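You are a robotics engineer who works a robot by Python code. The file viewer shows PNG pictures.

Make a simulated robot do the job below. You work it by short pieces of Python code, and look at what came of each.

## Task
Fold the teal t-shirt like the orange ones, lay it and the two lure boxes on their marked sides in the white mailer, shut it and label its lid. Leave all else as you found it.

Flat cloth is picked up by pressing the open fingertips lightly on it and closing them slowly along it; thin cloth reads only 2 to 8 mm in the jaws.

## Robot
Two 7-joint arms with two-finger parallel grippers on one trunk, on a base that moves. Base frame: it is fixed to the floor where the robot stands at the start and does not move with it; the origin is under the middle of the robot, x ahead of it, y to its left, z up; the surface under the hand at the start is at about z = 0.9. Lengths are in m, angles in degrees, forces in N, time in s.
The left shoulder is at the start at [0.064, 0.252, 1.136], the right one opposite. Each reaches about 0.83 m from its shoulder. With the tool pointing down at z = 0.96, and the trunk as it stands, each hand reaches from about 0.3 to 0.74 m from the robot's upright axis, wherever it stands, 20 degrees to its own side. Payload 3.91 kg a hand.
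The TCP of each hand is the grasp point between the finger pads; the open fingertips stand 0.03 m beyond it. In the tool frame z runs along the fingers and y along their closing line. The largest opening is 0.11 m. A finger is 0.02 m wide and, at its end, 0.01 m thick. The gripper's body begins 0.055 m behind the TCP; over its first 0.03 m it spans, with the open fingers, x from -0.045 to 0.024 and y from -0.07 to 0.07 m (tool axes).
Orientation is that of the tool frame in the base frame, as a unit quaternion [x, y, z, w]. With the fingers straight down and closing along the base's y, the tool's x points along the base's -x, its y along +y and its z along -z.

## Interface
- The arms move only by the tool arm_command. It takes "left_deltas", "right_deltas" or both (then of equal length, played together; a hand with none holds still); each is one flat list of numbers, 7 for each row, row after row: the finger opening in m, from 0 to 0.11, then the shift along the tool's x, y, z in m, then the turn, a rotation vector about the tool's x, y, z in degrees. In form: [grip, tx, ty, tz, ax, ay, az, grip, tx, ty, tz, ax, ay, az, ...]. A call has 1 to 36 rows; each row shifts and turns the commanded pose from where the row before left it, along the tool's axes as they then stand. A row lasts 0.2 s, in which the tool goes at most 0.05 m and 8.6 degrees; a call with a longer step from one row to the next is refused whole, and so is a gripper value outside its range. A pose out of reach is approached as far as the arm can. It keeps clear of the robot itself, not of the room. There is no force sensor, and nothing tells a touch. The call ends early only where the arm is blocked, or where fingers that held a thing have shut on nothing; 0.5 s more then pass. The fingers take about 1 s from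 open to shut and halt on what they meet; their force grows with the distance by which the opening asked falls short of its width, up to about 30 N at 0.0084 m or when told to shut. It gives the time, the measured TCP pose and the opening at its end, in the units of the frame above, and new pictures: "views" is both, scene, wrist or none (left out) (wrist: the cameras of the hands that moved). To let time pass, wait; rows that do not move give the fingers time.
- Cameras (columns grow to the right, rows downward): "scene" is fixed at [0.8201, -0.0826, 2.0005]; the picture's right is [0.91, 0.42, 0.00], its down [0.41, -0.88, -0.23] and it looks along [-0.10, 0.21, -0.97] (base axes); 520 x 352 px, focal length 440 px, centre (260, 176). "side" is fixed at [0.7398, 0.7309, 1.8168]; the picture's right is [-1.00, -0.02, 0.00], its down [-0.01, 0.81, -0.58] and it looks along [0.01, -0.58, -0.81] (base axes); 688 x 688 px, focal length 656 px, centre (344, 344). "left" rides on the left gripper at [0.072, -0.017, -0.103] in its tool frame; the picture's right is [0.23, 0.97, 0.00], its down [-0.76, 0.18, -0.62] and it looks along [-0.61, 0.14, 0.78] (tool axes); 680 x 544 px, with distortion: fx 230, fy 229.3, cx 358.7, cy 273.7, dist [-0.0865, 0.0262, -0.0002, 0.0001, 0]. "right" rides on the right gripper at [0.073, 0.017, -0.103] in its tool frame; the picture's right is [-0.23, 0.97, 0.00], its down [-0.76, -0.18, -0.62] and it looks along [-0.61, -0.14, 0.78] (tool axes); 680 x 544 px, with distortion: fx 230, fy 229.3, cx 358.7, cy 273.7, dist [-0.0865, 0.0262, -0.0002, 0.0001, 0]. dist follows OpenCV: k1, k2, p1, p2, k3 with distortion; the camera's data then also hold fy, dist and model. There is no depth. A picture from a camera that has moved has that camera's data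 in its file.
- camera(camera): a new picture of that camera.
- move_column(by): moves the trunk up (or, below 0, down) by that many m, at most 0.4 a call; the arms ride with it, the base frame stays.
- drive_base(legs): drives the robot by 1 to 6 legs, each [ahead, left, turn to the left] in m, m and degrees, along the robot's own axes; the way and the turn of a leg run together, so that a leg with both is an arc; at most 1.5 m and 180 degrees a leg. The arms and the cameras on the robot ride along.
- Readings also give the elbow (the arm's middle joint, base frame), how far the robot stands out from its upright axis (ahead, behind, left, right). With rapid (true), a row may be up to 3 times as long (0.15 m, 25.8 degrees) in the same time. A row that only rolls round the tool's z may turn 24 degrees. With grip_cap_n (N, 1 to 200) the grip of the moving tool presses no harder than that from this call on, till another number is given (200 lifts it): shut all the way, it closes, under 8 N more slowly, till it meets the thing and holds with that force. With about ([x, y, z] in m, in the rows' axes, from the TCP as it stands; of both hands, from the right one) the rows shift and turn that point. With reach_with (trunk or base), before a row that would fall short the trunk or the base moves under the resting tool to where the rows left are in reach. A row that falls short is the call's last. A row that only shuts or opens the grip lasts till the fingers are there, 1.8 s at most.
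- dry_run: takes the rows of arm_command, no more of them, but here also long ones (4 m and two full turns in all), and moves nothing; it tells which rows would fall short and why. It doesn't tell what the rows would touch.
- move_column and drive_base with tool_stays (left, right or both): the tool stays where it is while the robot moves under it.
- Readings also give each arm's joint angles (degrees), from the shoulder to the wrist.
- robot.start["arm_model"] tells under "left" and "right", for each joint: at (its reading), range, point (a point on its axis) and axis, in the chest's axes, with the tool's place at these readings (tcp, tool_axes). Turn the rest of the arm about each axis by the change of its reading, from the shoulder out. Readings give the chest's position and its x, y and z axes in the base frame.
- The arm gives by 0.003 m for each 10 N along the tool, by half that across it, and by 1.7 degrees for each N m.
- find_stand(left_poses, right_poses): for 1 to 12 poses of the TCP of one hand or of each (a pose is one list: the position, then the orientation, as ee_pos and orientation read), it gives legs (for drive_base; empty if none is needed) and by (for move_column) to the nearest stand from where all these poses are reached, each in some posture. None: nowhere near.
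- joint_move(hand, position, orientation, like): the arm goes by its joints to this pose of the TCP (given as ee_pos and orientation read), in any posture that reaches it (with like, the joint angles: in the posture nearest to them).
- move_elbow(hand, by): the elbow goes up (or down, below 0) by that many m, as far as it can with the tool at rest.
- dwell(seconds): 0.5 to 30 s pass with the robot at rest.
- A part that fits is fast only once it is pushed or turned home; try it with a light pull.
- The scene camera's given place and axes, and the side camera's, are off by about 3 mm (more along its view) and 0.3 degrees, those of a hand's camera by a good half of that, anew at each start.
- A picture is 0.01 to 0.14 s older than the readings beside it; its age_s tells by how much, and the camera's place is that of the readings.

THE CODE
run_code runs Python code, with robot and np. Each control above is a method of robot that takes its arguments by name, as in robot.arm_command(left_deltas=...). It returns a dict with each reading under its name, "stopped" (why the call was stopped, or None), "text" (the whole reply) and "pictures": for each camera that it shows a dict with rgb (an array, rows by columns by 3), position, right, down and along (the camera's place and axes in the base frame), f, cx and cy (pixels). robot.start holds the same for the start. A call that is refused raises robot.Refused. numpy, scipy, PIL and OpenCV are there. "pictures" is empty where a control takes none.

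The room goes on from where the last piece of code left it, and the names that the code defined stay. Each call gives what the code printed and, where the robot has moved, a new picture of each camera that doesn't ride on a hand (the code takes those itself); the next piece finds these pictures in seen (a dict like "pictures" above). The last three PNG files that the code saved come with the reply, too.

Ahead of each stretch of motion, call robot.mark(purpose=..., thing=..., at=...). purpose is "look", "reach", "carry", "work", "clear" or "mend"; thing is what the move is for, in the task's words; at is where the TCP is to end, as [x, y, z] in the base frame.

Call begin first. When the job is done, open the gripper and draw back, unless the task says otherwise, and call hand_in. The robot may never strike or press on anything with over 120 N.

Request:
begin()

```text
The code runs in /workdir/runs/start0.
time_s: 0.0
left_ee_pos: [0.3514, 0.1067, 1.094]
left_orientation: [-0.002, 1.0, -0.004, -0.003]
left_gripper_width: 0.1101
left_joint angles: [129.1, 32.6, -74.1, 123.8, 111.9, -101.9, 95.3]
left_elbow: [0.3509, 0.407, 1.207]
right_ee_pos: [0.3963, -0.1674, 1.0794]
right_orientation: [-0.002, 1.0, -0.001, -0.003]
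right_gripper_width: 0.1101
right_joint angles: [134.7, 43.5, -85.4, 120.8, -69.8, 97.8, -101.1]
right_elbow: [0.3122, -0.459, 1.2191]
trunk travel left (down, up): [-0.4, 0.115]
robot x, y, heading: [0.0005, -0.0014, 0.1]
stands out: [0.44, 0.29, 0.47, 0.53]
chest position: [0.0458, 0.0, 1.1454]
chest axes: [[0.8924, 0.0, -0.4512], [0.0, 1.0, 0.0], [0.4512, 0.0, 0.8924]]
at 0 s; pictures: scene, side
```

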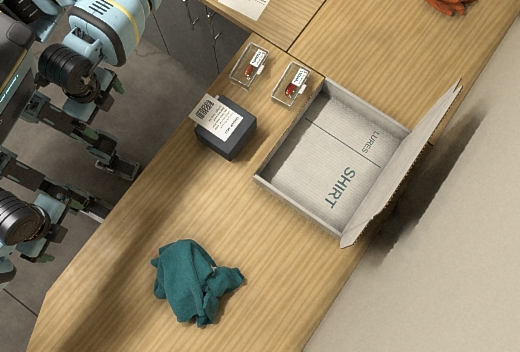

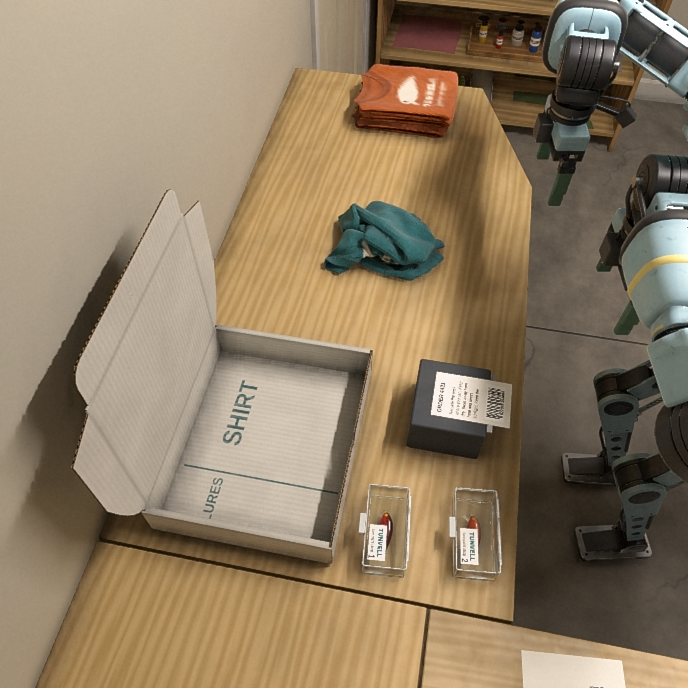

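```python
import numpy as np, cv2, json
from PIL import Image
print(robot.start.keys())
print({k:v for k,v in robot.start.items() if k not in('pictures',)})
P={}
for c in ['scene','side','left','right']:
    r=robot.camera(camera=c)
    p=r['pictures'][c]
    P[c]=p
    print(c,{k:v for k,v in p.items() if k!='rgb'})
def save(name,img,s=1):
    im=Image.fromarray(img)
    if s!=1: im=im.resize((int(im.width*s),int(im.height*s)),Image.LANCZOS)
    im.save(name)
save('scene.png',P['scene']['rgb'],3)
save('left.png',P['left']['rgb'],1.5)
save('right.png',P['right']['rgb'],1.5)
```

```text
dict_keys(['stopped', 'text', 'time_s', 'left_ee_pos', 'left_orientation', 'left_gripper_width', 'left_joint angles', 'left_elbow', 'right_ee_pos', 'right_orientation', 'right_gripper_width', 'right_joint angles', 'right_elbow', 'trunk travel left (down, up)', 'robot x, y, heading', 'stands out', 'chest position', 'chest axes', 'pictures', 'arm_model'])
{'stopped': None, 'text': 'time_s: 0.0\nleft_ee_pos: [0.3514, 0.1067, 1.094]\nleft_orientation: [-0.002, 1.0, -0.004, -0.003]\nleft_gripper_width: 0.1101\nleft_joint angles: [129.1, 32.6, -74.1, 123.8, 111.9, -101.9, 95.3]\nleft_elbow: [0.3509, 0.407, 1.207]\nright_ee_pos: [0.3963, -0.1674, 1.0794]\nright_orientation: [-0.002, 1.0, -0.001, -0.003]\nright_gripper_width: 0.1101\nright_joint angles: [134.7, 43.5, -85.4, 120.8, -69.8, 97.8, -101.1]\nright_elbow: [0.3122, -0.459, 1.2191]\ntrunk travel left (down, up): [-0.4, 0.115]\nrobot x, y, heading: [0.0005, -0.0014, 0.1]\nstands out: [0.44, 0.29, 0.47, 0.53]\nchest position: [0.0458, 0.0, 1.1454]\nchest axes: [[0.8924, 0.0, -0.4512], [0.0, 1.0, 0.0], [0.4512, 0.0, 0.8924]]', 'time_s': 0.0, 'left_ee_pos': [0.3514, 0.1067, 1.094], 'left_orientation': [-0.002, 1.0, -0.004, -0.003], 'left_gripper_width':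 0.1101, 'left_joint angles': [129.1, 32.6, -74.1, 123.8, 111.9, -101.9, 95.3], 'left_elbow': [0.3509, 0.407, 1.207], 'right_ee_pos': [0.3963, -0.1674, 1.0794], 'right_orientation': [-0.002, 1.0, -0.001, -0.003], 'right_gripper_width': 0.1101, 'right_joint angles': [134.7, 43.5, -85.4, 120.8, -69.8, 97.8, -101.1], 'right_elbow': [0.3122, -0.459, 1.2191], 'trunk travel left (down, up)': [-0.4, 0.115], 'robot x, y, heading': [0.0005, -0.0014, 0.1], 'stands out': [0.44, 0.29, 0.47, 0.53], 'chest position': [0.0458, 0.0, 1.1454], 'chest axes': [[0.8924, 0.0, -0.4512], [0.0, 1.0, 0.0], [0.4512, 0.0, 0.8924]], 'arm_model': {'left': {'at': [129.15, 32.6, -74.08, 123.84, 111.92, -101.93, 95.3], 'range': [[-66.0, 170.0], [-23.0, 147.0], [-147.0, 147.0], [2.0, 144.0], [-164.0, 164.0], [-115.0, 115.0], [-172.0, 172.0]], 'point': [[0.02, 0.182, 0.0], [0.02, 0.252, 0.0], [0.0852, 0.3058, 0.0531], [0.2443, 0.407, 0.1932], [0.2473, 0.3113, 0.2304], [0.211, 0.108, 0.2622], [0.2355, 0.1076, 0.213]], 'axis': [[0.0, -1.0, 0.0], [-0.6313, 0.0, 0.7755], [-0.6534, -0.5388, -0.5318], [0.7217, -0.2311, -0.6525], [0.1739, 0.9729, -0.1522], [-0.891, 0.0897, -0.4451], [-0.4463, 0.0073, 0.8949]], 'slides': [False, False, False, False, False, False, False], 'tcp': [0.2958, 0.1066, 0.0922], 'tool_axes': [[-0.8949, -0.0027, -0.4463], [0.0009, 1.0, -0.0078], [0.4463, -0.0073, -0.8949]]}, 'right': {'at': [134.68, 43.5, -85.42, 120.79, -69.84, 97.75, -101.06], 'range': [[-66.0, 170.0], [-23.0, 147.0], [-147.0, 147.0], [2.0, 144.0], [-164.0, 164.0], [-115.0, 115.0], [-172.0, 172.0]], 'point': [[0.02, -0.182, 0.0], [0.02, -0.252, 0.0], [0.0715, -0.3207, 0.0509], [0.2046, -0.4594, 0.1859], [0.2351, -0.3703, 0.2272], [0.2574, -0.1669, 0.2694], [0.282, -0.167, 0.2202]], 'axis': [[0.0, -1.0, 0.0], [0.7031, 0.0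, -0.7111], [0.5158, -0.6883, 0.51], [-0.7399, -0.0579, 0.6702], [0.1069, 0.9735, 0.202], [-0.8785, 0.1876, -0.4394], [0.447, -0.002, -0.8945]], 'slides': [False, False, False, False, False, False, False], 'tcp': [0.3423, -0.1673, 0.0995], 'tool_axes': [[-0.8945, -0.0042, -0.447], [-0.0029, 1.0, -0.0037], [0.447, -0.002, -0.8945]]}}}
scene {'position': array([ 0.8201, -0.0826,  2.0005]), 'right': array([0.9075, 0.42  , 0.    ]), 'down': array([ 0.4089, -0.8835, -0.2285]), 'along': array([-0.096 ,  0.2074, -0.9735]), 'f': 439.9, 'cx': 260.0, 'cy': 176.0, 'age_s': 0.075}
side {'position': array([0.7398, 0.7309, 1.8168]), 'right': array([-0.9999, -0.0156,  0.    ]), 'down': array([-0.0127,  0.8139, -0.5809]), 'along': array([ 0.0091, -0.5808, -0.814 ]), 'f': 655.8, 'cx': 344.0, 'cy': 344.0, 'age_s': 0.088}
left {'position': array([0.2804, 0.0909, 1.1985]), 'right': array([-0.2298,  0.9732, -0.0059]), 'down': array([0.7649, 0.1844, 0.6172]), 'along': array([ 0.6017,  0.1374, -0.7868]), 'f': 230.0, 'cx': 358.7, 'cy': 273.7, 'fy': 229.3, 'dist': array([-0.0865,  0.0262, -0.0002,  0.0001,  0.    ]), 'model': 'radial', 'age_s': 0.083}
right {'position': array([ 0.325 , -0.1506,  1.1836]), 'right': array([ 0.2229,  0.9748, -0.0034]), 'down': array([ 0.7658, -0.1729,  0.6194]), 'along': array([ 0.6032, -0.1407, -0.785 ]), 'f': 230.0, 'cx': 358.7, 'cy': 273.7, 'fy': 229.3, 'dist': array([-0.0865,  0.0262, -0.0002,  0.0001,  0.    ]), 'model': 'radial', 'age_s': 0.088}
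at 0 s; pictures: scene.png, left.png, right.png
```

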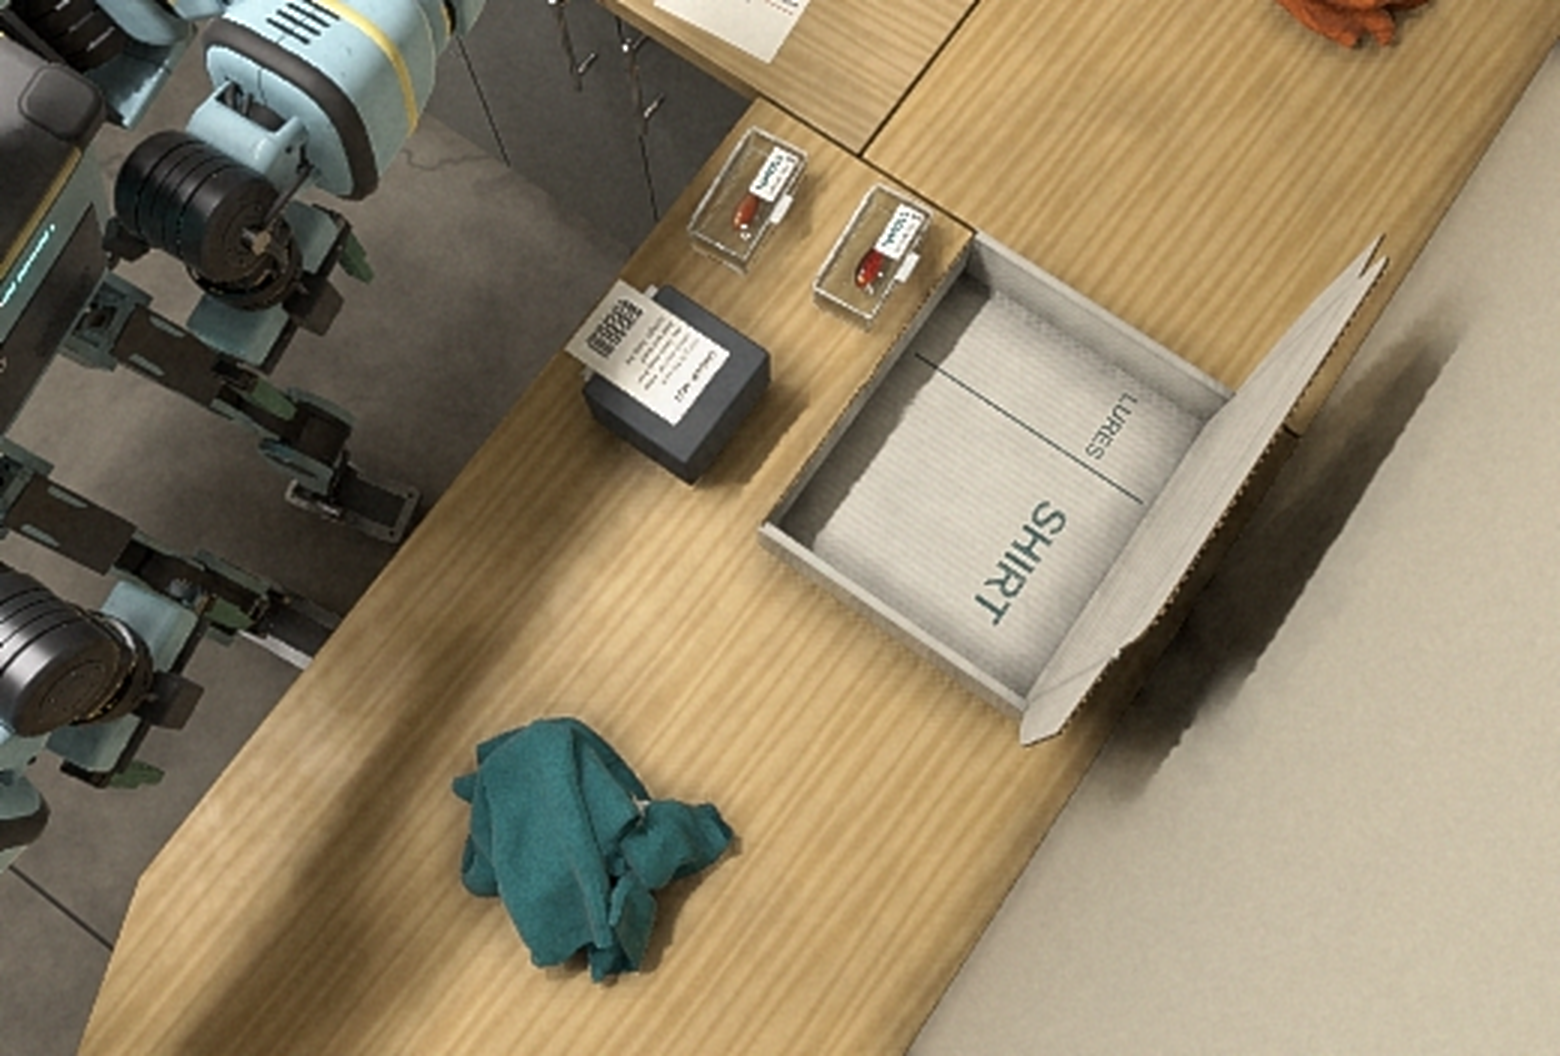

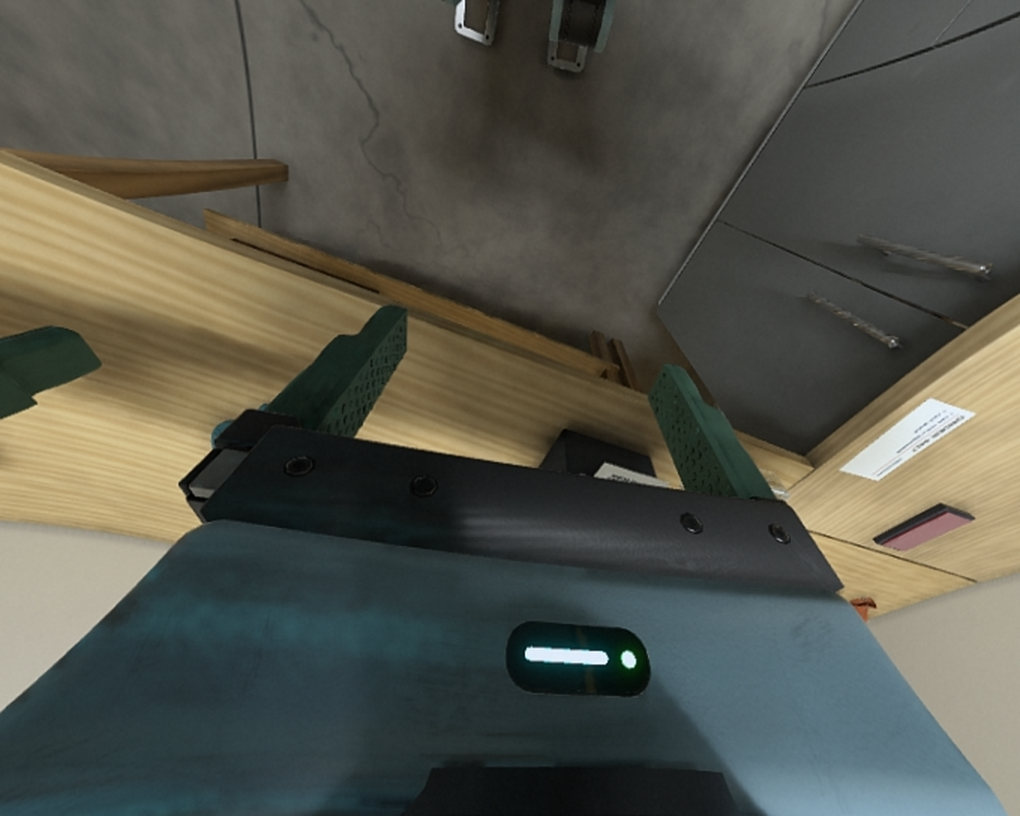

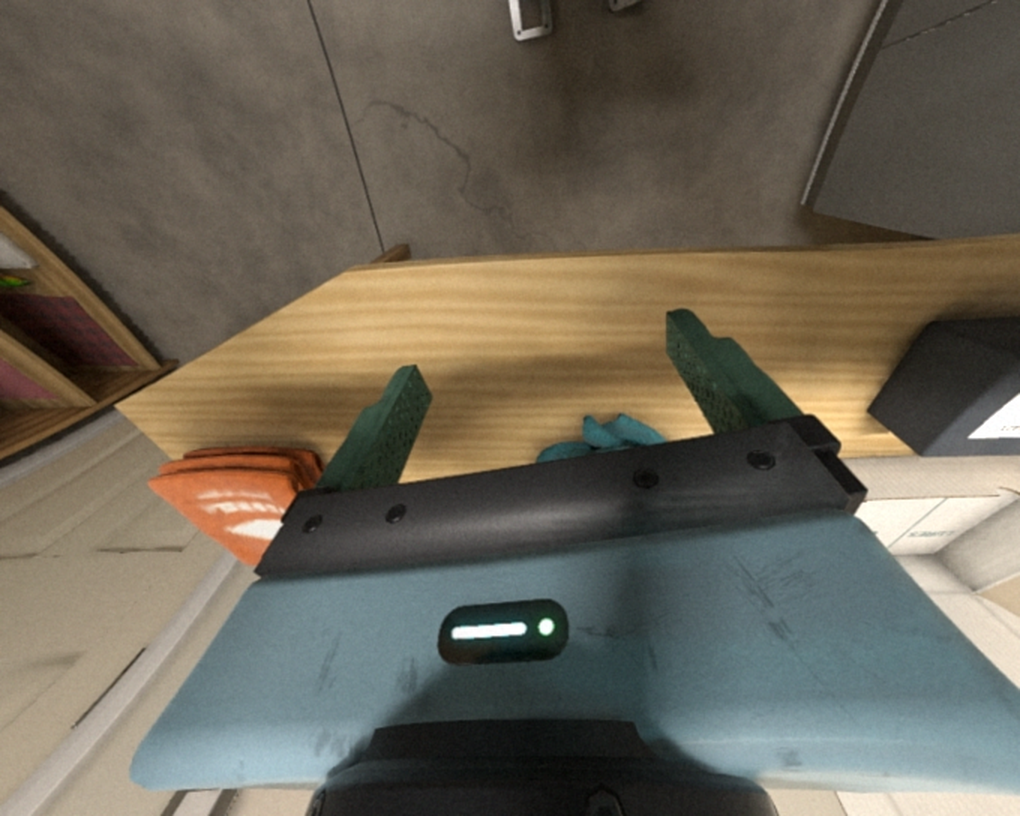

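```python
from scipy.spatial.transform import Rotation as Rot
from PIL import ImageDraw
def proj(p,X):
    X=np.atleast_2d(np.array(X,float)); d=X-p['position']
    x=d@p['right']/(d@p['along']); y=d@p['down']/(d@p['along'])
    if 'dist' in p:
        k1,k2,p1,p2,k3=p['dist']; r2=x*x+y*y; k=1+k1*r2+k2*r2*r2
        x,y=x*k+2*p1*x*y+p2*(r2+2*x*x), y*k+p1*(r2+2*y*y)+2*p2*x*y
    return np.stack([p['cx']+p['f']*x,p['cy']+p.get('fy',p['f'])*y],-1)
def ray(p,u,v):
    x=(u-p['cx'])/p['f']; y=(v-p['cy'])/p.get('fy',p['f'])
    if 'dist' in p:
        K=np.array([[p['f'],0,p['cx']],[0,p['fy'],p['cy']],[0,0,1]])
        x,y=cv2.undistortPointsIter(np.array([[[u,v]]],float),K,np.array(p['dist']),None,None,(3,100,1e-9))[0,0]
    d=p['along']+x*p['right']+y*p['down']; return d/np.linalg.norm(d)
def bp(p,u,v,z):
    d=ray(p,u,v); return p['position']+d*(z-p['position'][2])/d[2]
def tri(*obs):
    A=np.zeros((3,3));b=np.zeros(3)
    for p,u,v in obs:
        d=ray(p,u,v); M=np.eye(3)-np.outer(d,d); A+=M; b+=M@p['position']
    X=np.linalg.solve(A,b)
    return X.round(4),[float(np.linalg.norm(proj(p,X)[0]-[u,v]).round(1)) for p,u,v in obs]
def top(p,x0,x1,y0,y1,z,res=0.001,name=None,grid=0.05):
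    # image: up=+x, left=+y
    xs=np.arange(x1,x0,-res); ys=np.arange(y1,y0,-res)
    YY,XX=np.meshgrid(ys,xs)
    uv=proj(p,np.stack([XX.ravel(),YY.ravel(),np.full(XX.size,z)],-1)).reshape(*XX.shape,2).astype(np.float32)
    im=cv2.remap(p['rgb'],uv[...,0],uv[...,1],cv2.INTER_CUBIC)
    I=Image.fromarray(im); D=ImageDraw.Draw(I,'RGBA')
    if grid:
        for x in np.arange(np.ceil(x0/grid)*grid,x1,grid):
            r=(x1-x)/res; D.line([(0,r),(I.width,r)],fill=(255,255,255,60)); D.text((2,r),'%.2f'%x,fill=(255,0,0,255))
        for y in np.arange(np.ceil(y0/grid)*grid,y1,grid):
            c=(y1-y)/res; D.line([(c,0),(c,I.height)],fill=(255,255,255,60)); D.text((c+1,2),'%.2f'%y,fill=(255,0,0,255))
    if name: I.save(name)
    return I
def crop(p,u0,v0,u1,v1,s,name=None,step=20):
    im=p['rgb'][v0:v1,u0:u1]
    I=Image.fromarray(im).resize((int((u1-u0)*s),int((v1-v0)*s)),Image.BICUBIC); D=ImageDraw.Draw(I,'RGBA')
    if step:
        for u in range((u0//step+1)*step,u1,step):
            c=(u-u0+.5)*s; D.line([(c,0),(c,8)],fill=(255,0,0,255)); D.text((c+2,8),str(u),fill=(255,0,0,255)); D.line([(c,0),(c,I.height)],fill=(255,255,255,35))
        for v in range((v0//step+1)*step,v1,step):
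            r=(v-v0+.5)*s; D.line([(0,r),(8,r)],fill=(255,0,0,255)); D.text((10,r-5),str(v),fill=(255,0,0,255)); D.line([(0,r),(I.width,r)],fill=(255,255,255,35))
    if name: I.save(name)
    return I
P0=dict(P)
top(P['side'],0.3,1.2,-1.1,0.65,0.9,0.001,'a.png')
crop(P['side'],330,45,490,155,8,'b.png')
crop(P['side'],300,180,470,300,8,'c.png')
```

```text
at 0 s; pictures: a.png, b.png, c.png
```

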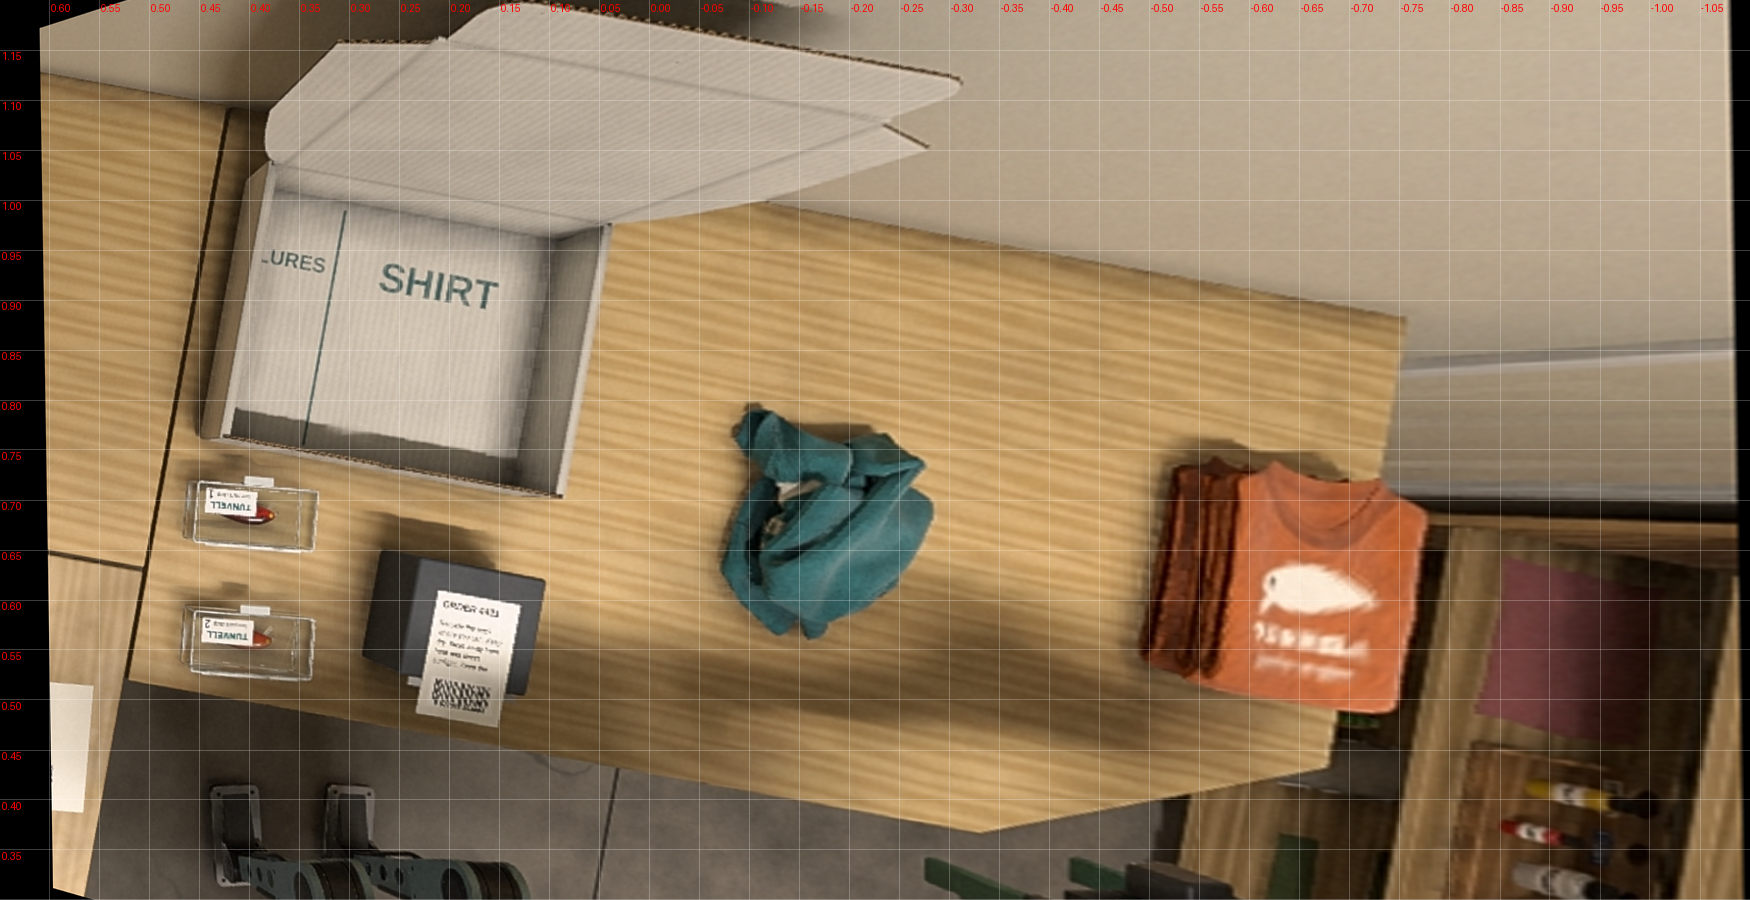

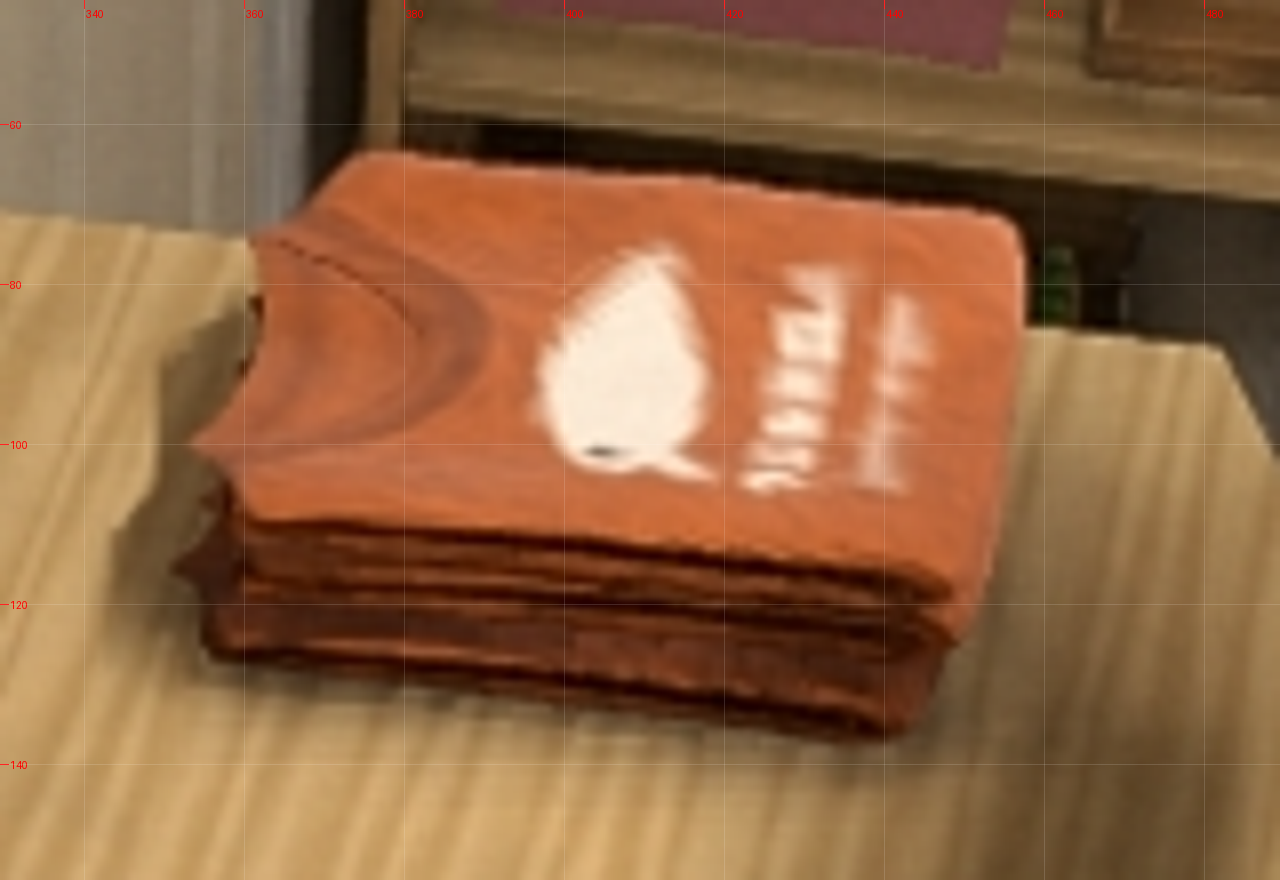

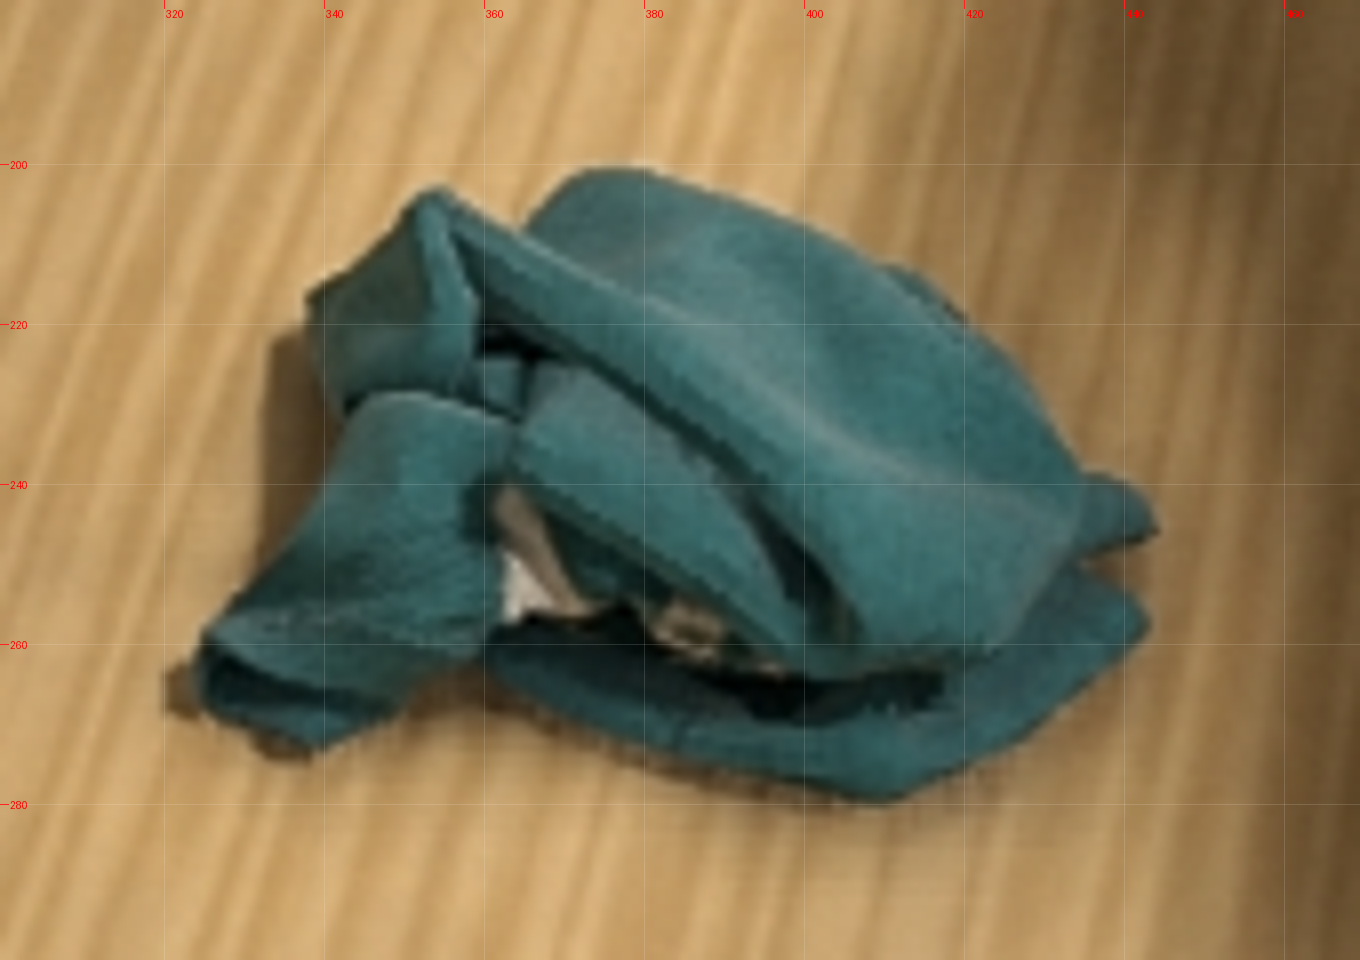

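```python
crop(P['scene'],140,225,255,335,10,'a.png',10)
crop(P['side'],60,175,390,580,3.4,'b.png')
crop(P['side'],345,345,530,595,5,'c.png')
```

```text
at 0 s; pictures: a.png, b.png, c.png
```

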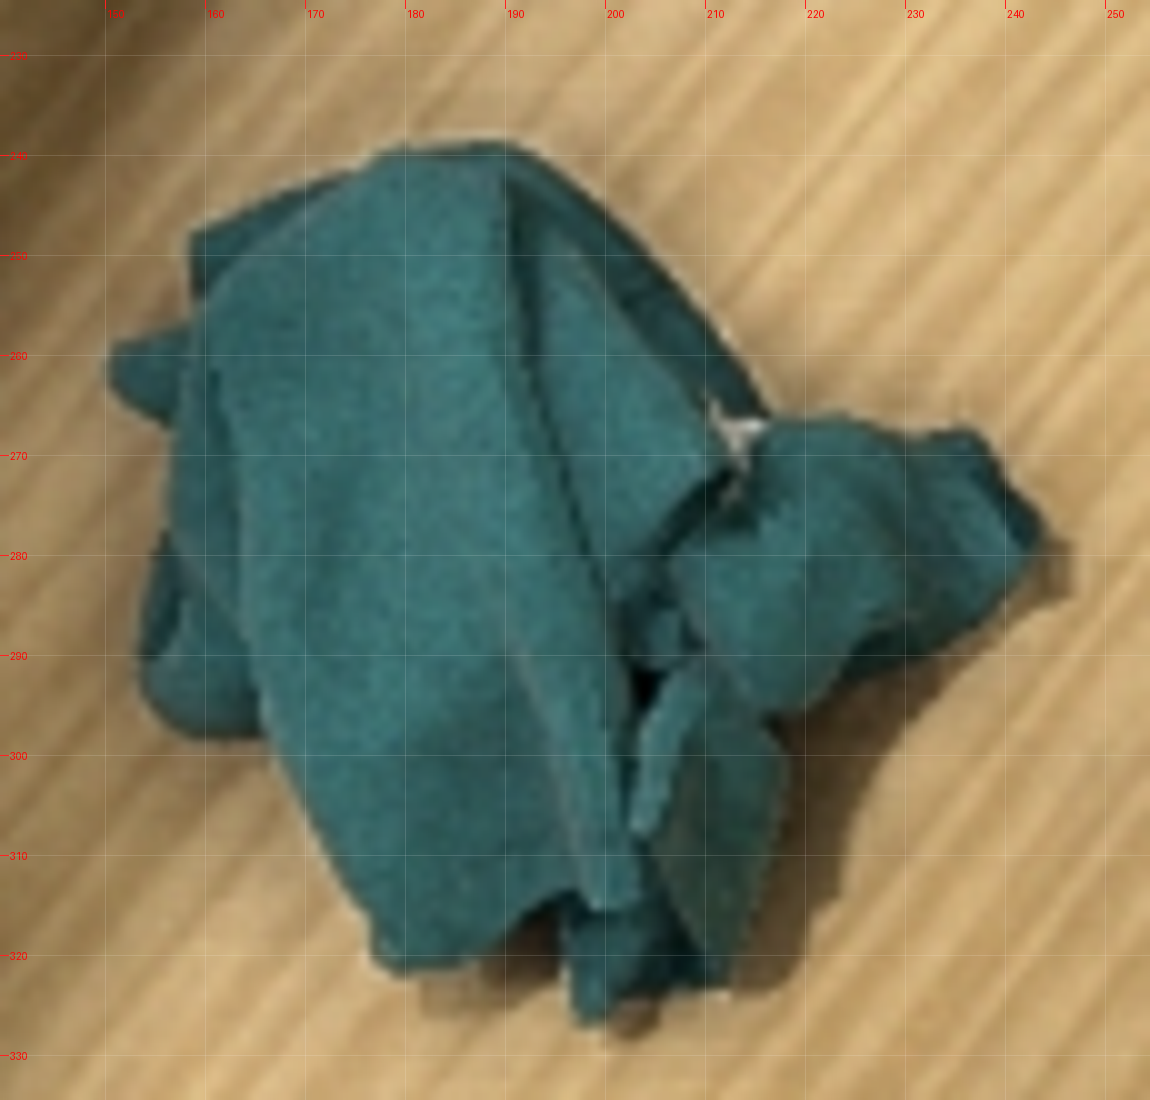

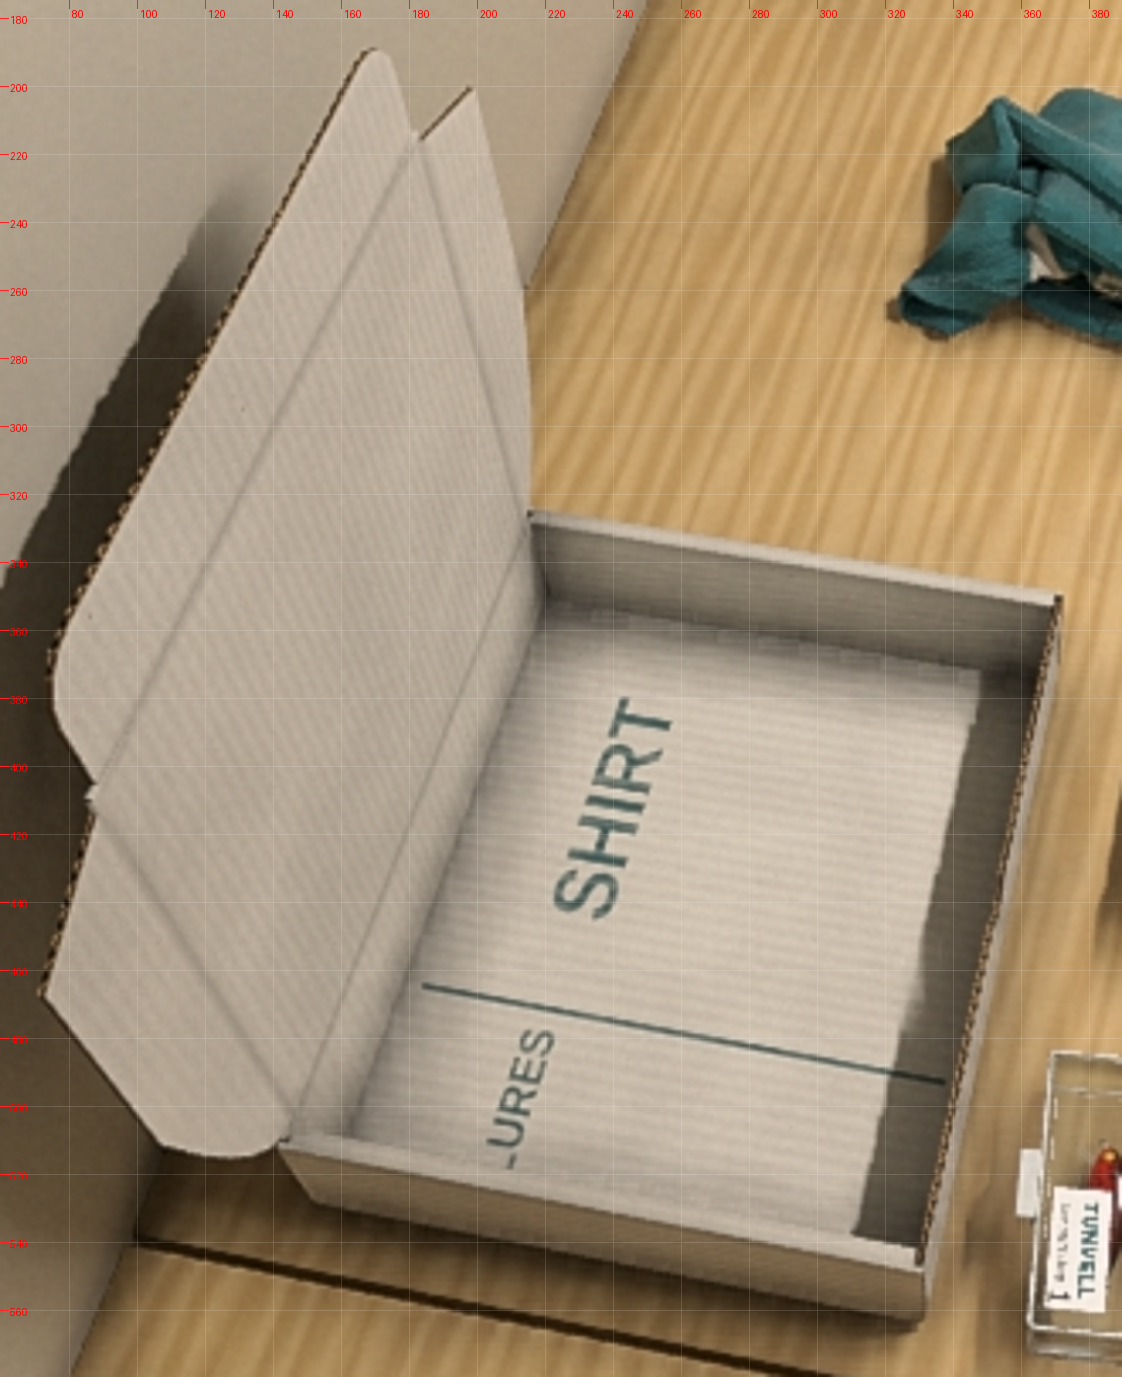

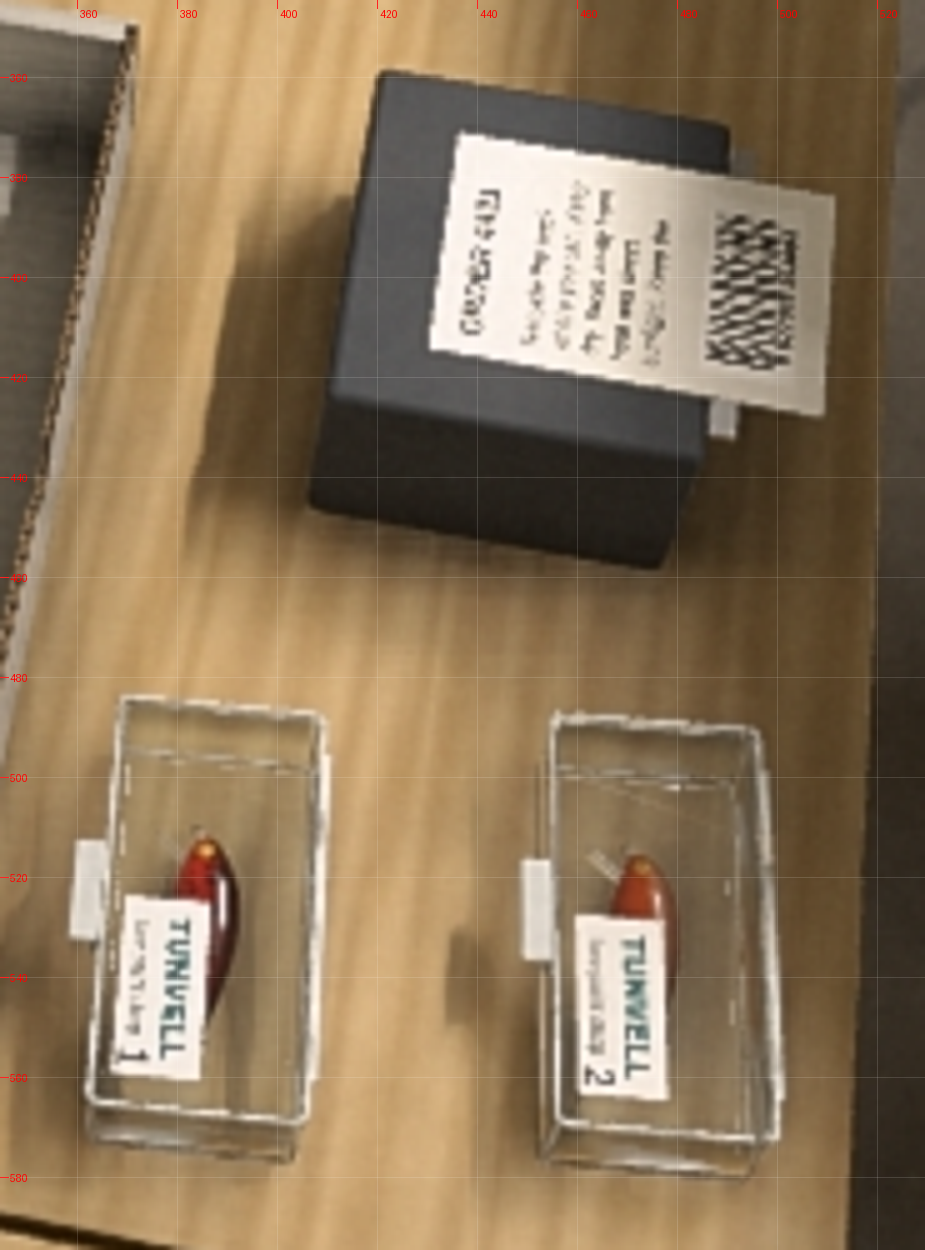

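```python
crop(P['scene'],240,65,475,260,6,'a.png',10)
crop(P['left'],530,240,680,420,6,'b.png')
crop(P['right'],70,270,240,400,7,'c.png')
```

```text
at 0 s; pictures: a.png, b.png, c.png
```

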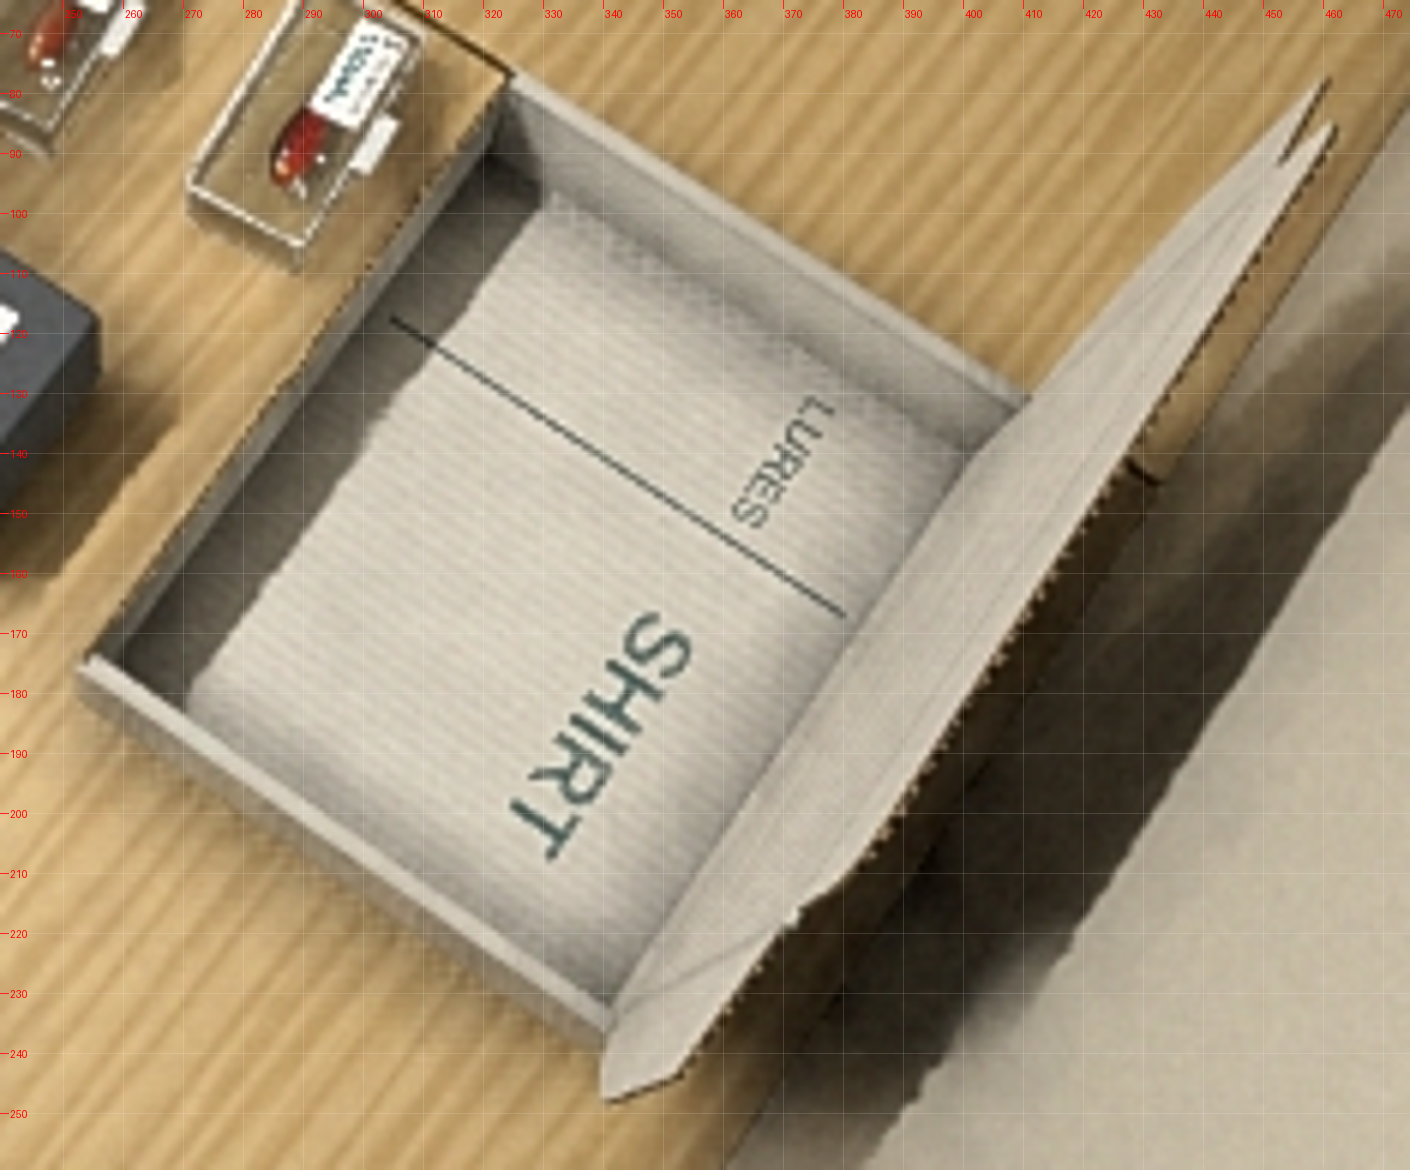

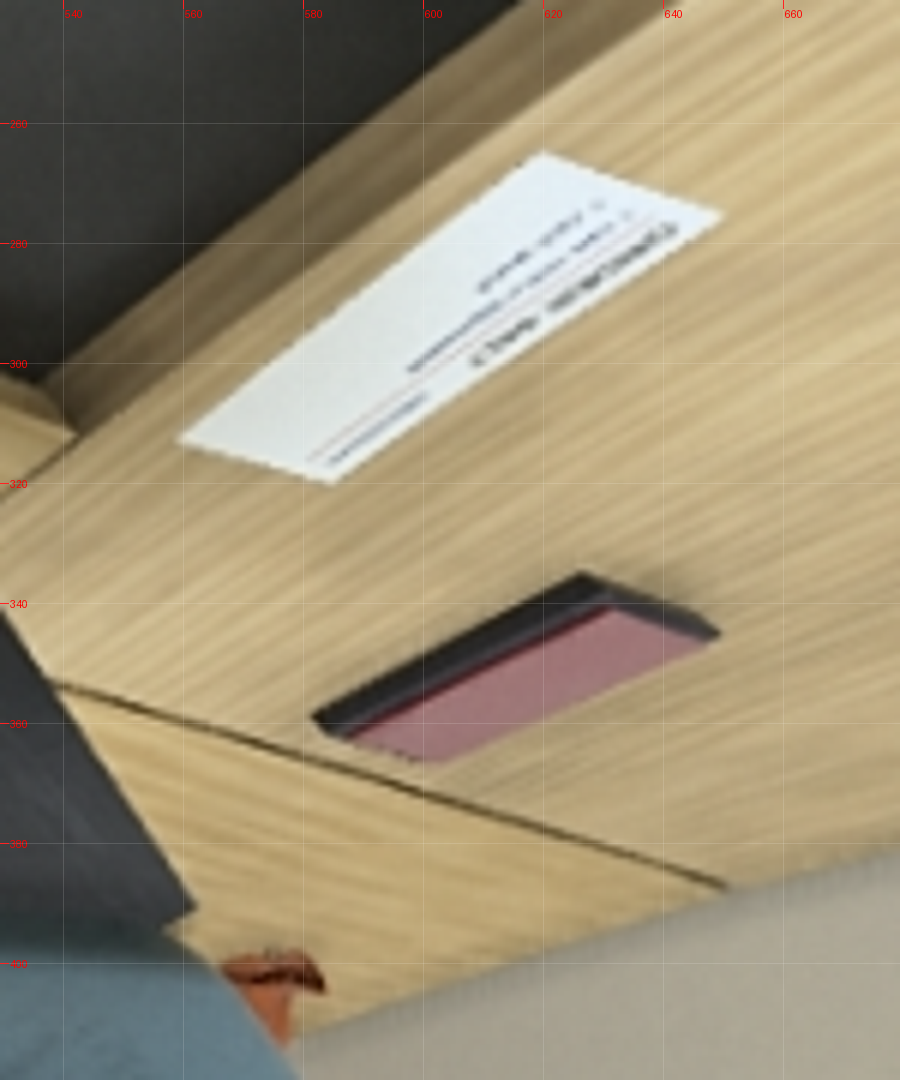

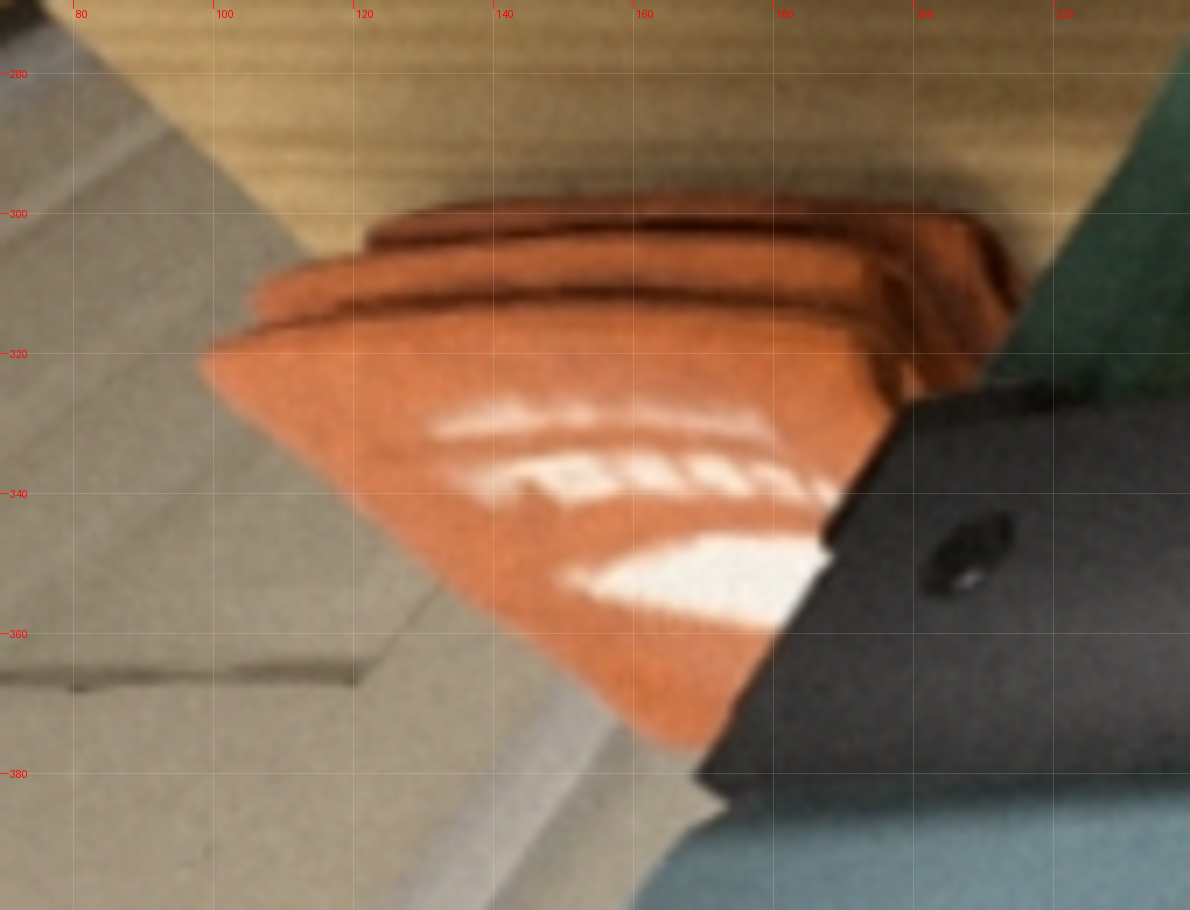

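```python
S,D=P['scene'],P['side']
def T2(n,s,d): 
    r=tri((S,*s),(D,*d)); print(n,r); return r[0]
fr=T2('FR',(253,175),(371,351)); fl=T2('FL',(324.5,76.5),(331,547)); bl=T2('BL',(411,131),(143,510)); br=T2('BR',(341,236),(215.5,325))
T2('div far',(380,167),(184,464.5));T2('div near',(304.5,117.5),(337,493))
T2('lid R',(372,217),(182,214)); T2('lid L',(452,92),(86,408))
T2('dustR tip',(353,244),(198,201)); T2('dustL tip',(461,78),(72,467))
T2('table cut',(46.5,293),(531,186)); T2('table corner',(252.5,32),(513,621))
T2('seam',(287,52),(427,607))
print(np.linalg.norm(fr-fl),np.linalg.norm(fl-bl),np.linalg.norm(bl-br),np.linalg.norm(br-fr))
crop(P['scene'],175,30,325,170,8,'a.png',10)
top(P['scene'],0.3,1.2,-0.5,0.65,0.9,0.001,'b.png')
```

```text
FR (array([0.7038, 0.1339, 0.9624]), [1.0, 1.5])
FL (array([0.7594, 0.4472, 0.9592]), [0.7, 1.5])
BL (array([1.0137, 0.4015, 0.9619]), [1.6, 2.9])
BR (array([0.9552, 0.0875, 0.964 ]), [1.8, 2.6])
div far (array([0.9862, 0.3047, 0.8991]), [1.3, 2.3])
div near (array([0.7539, 0.3467, 0.8989]), [0.8, 1.5])
lid R (array([0.9584, 0.1   , 1.2195]), [1.4, 1.8])
lid L (array([1.0114, 0.3901, 1.2175]), [2.4, 4.3])
dustR tip (array([0.95  , 0.0457, 1.1927]), [1.4, 1.9])
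dustL tip (array([1.0236, 0.4436, 1.1881]), [1.7, 3.2])
table cut (array([ 0.3685, -0.3278,  0.9041]), [0.7, 0.8])
table corner (array([0.518 , 0.5206, 0.8928]), [0.1, 0.2])
seam (array([0.6312, 0.5047, 0.8933]), [0.2, 0.4])
0.3182113920022349 0.25838782866071697 0.31940986208944777 0.25565109035558603
at 0 s; pictures: a.png, b.png
```

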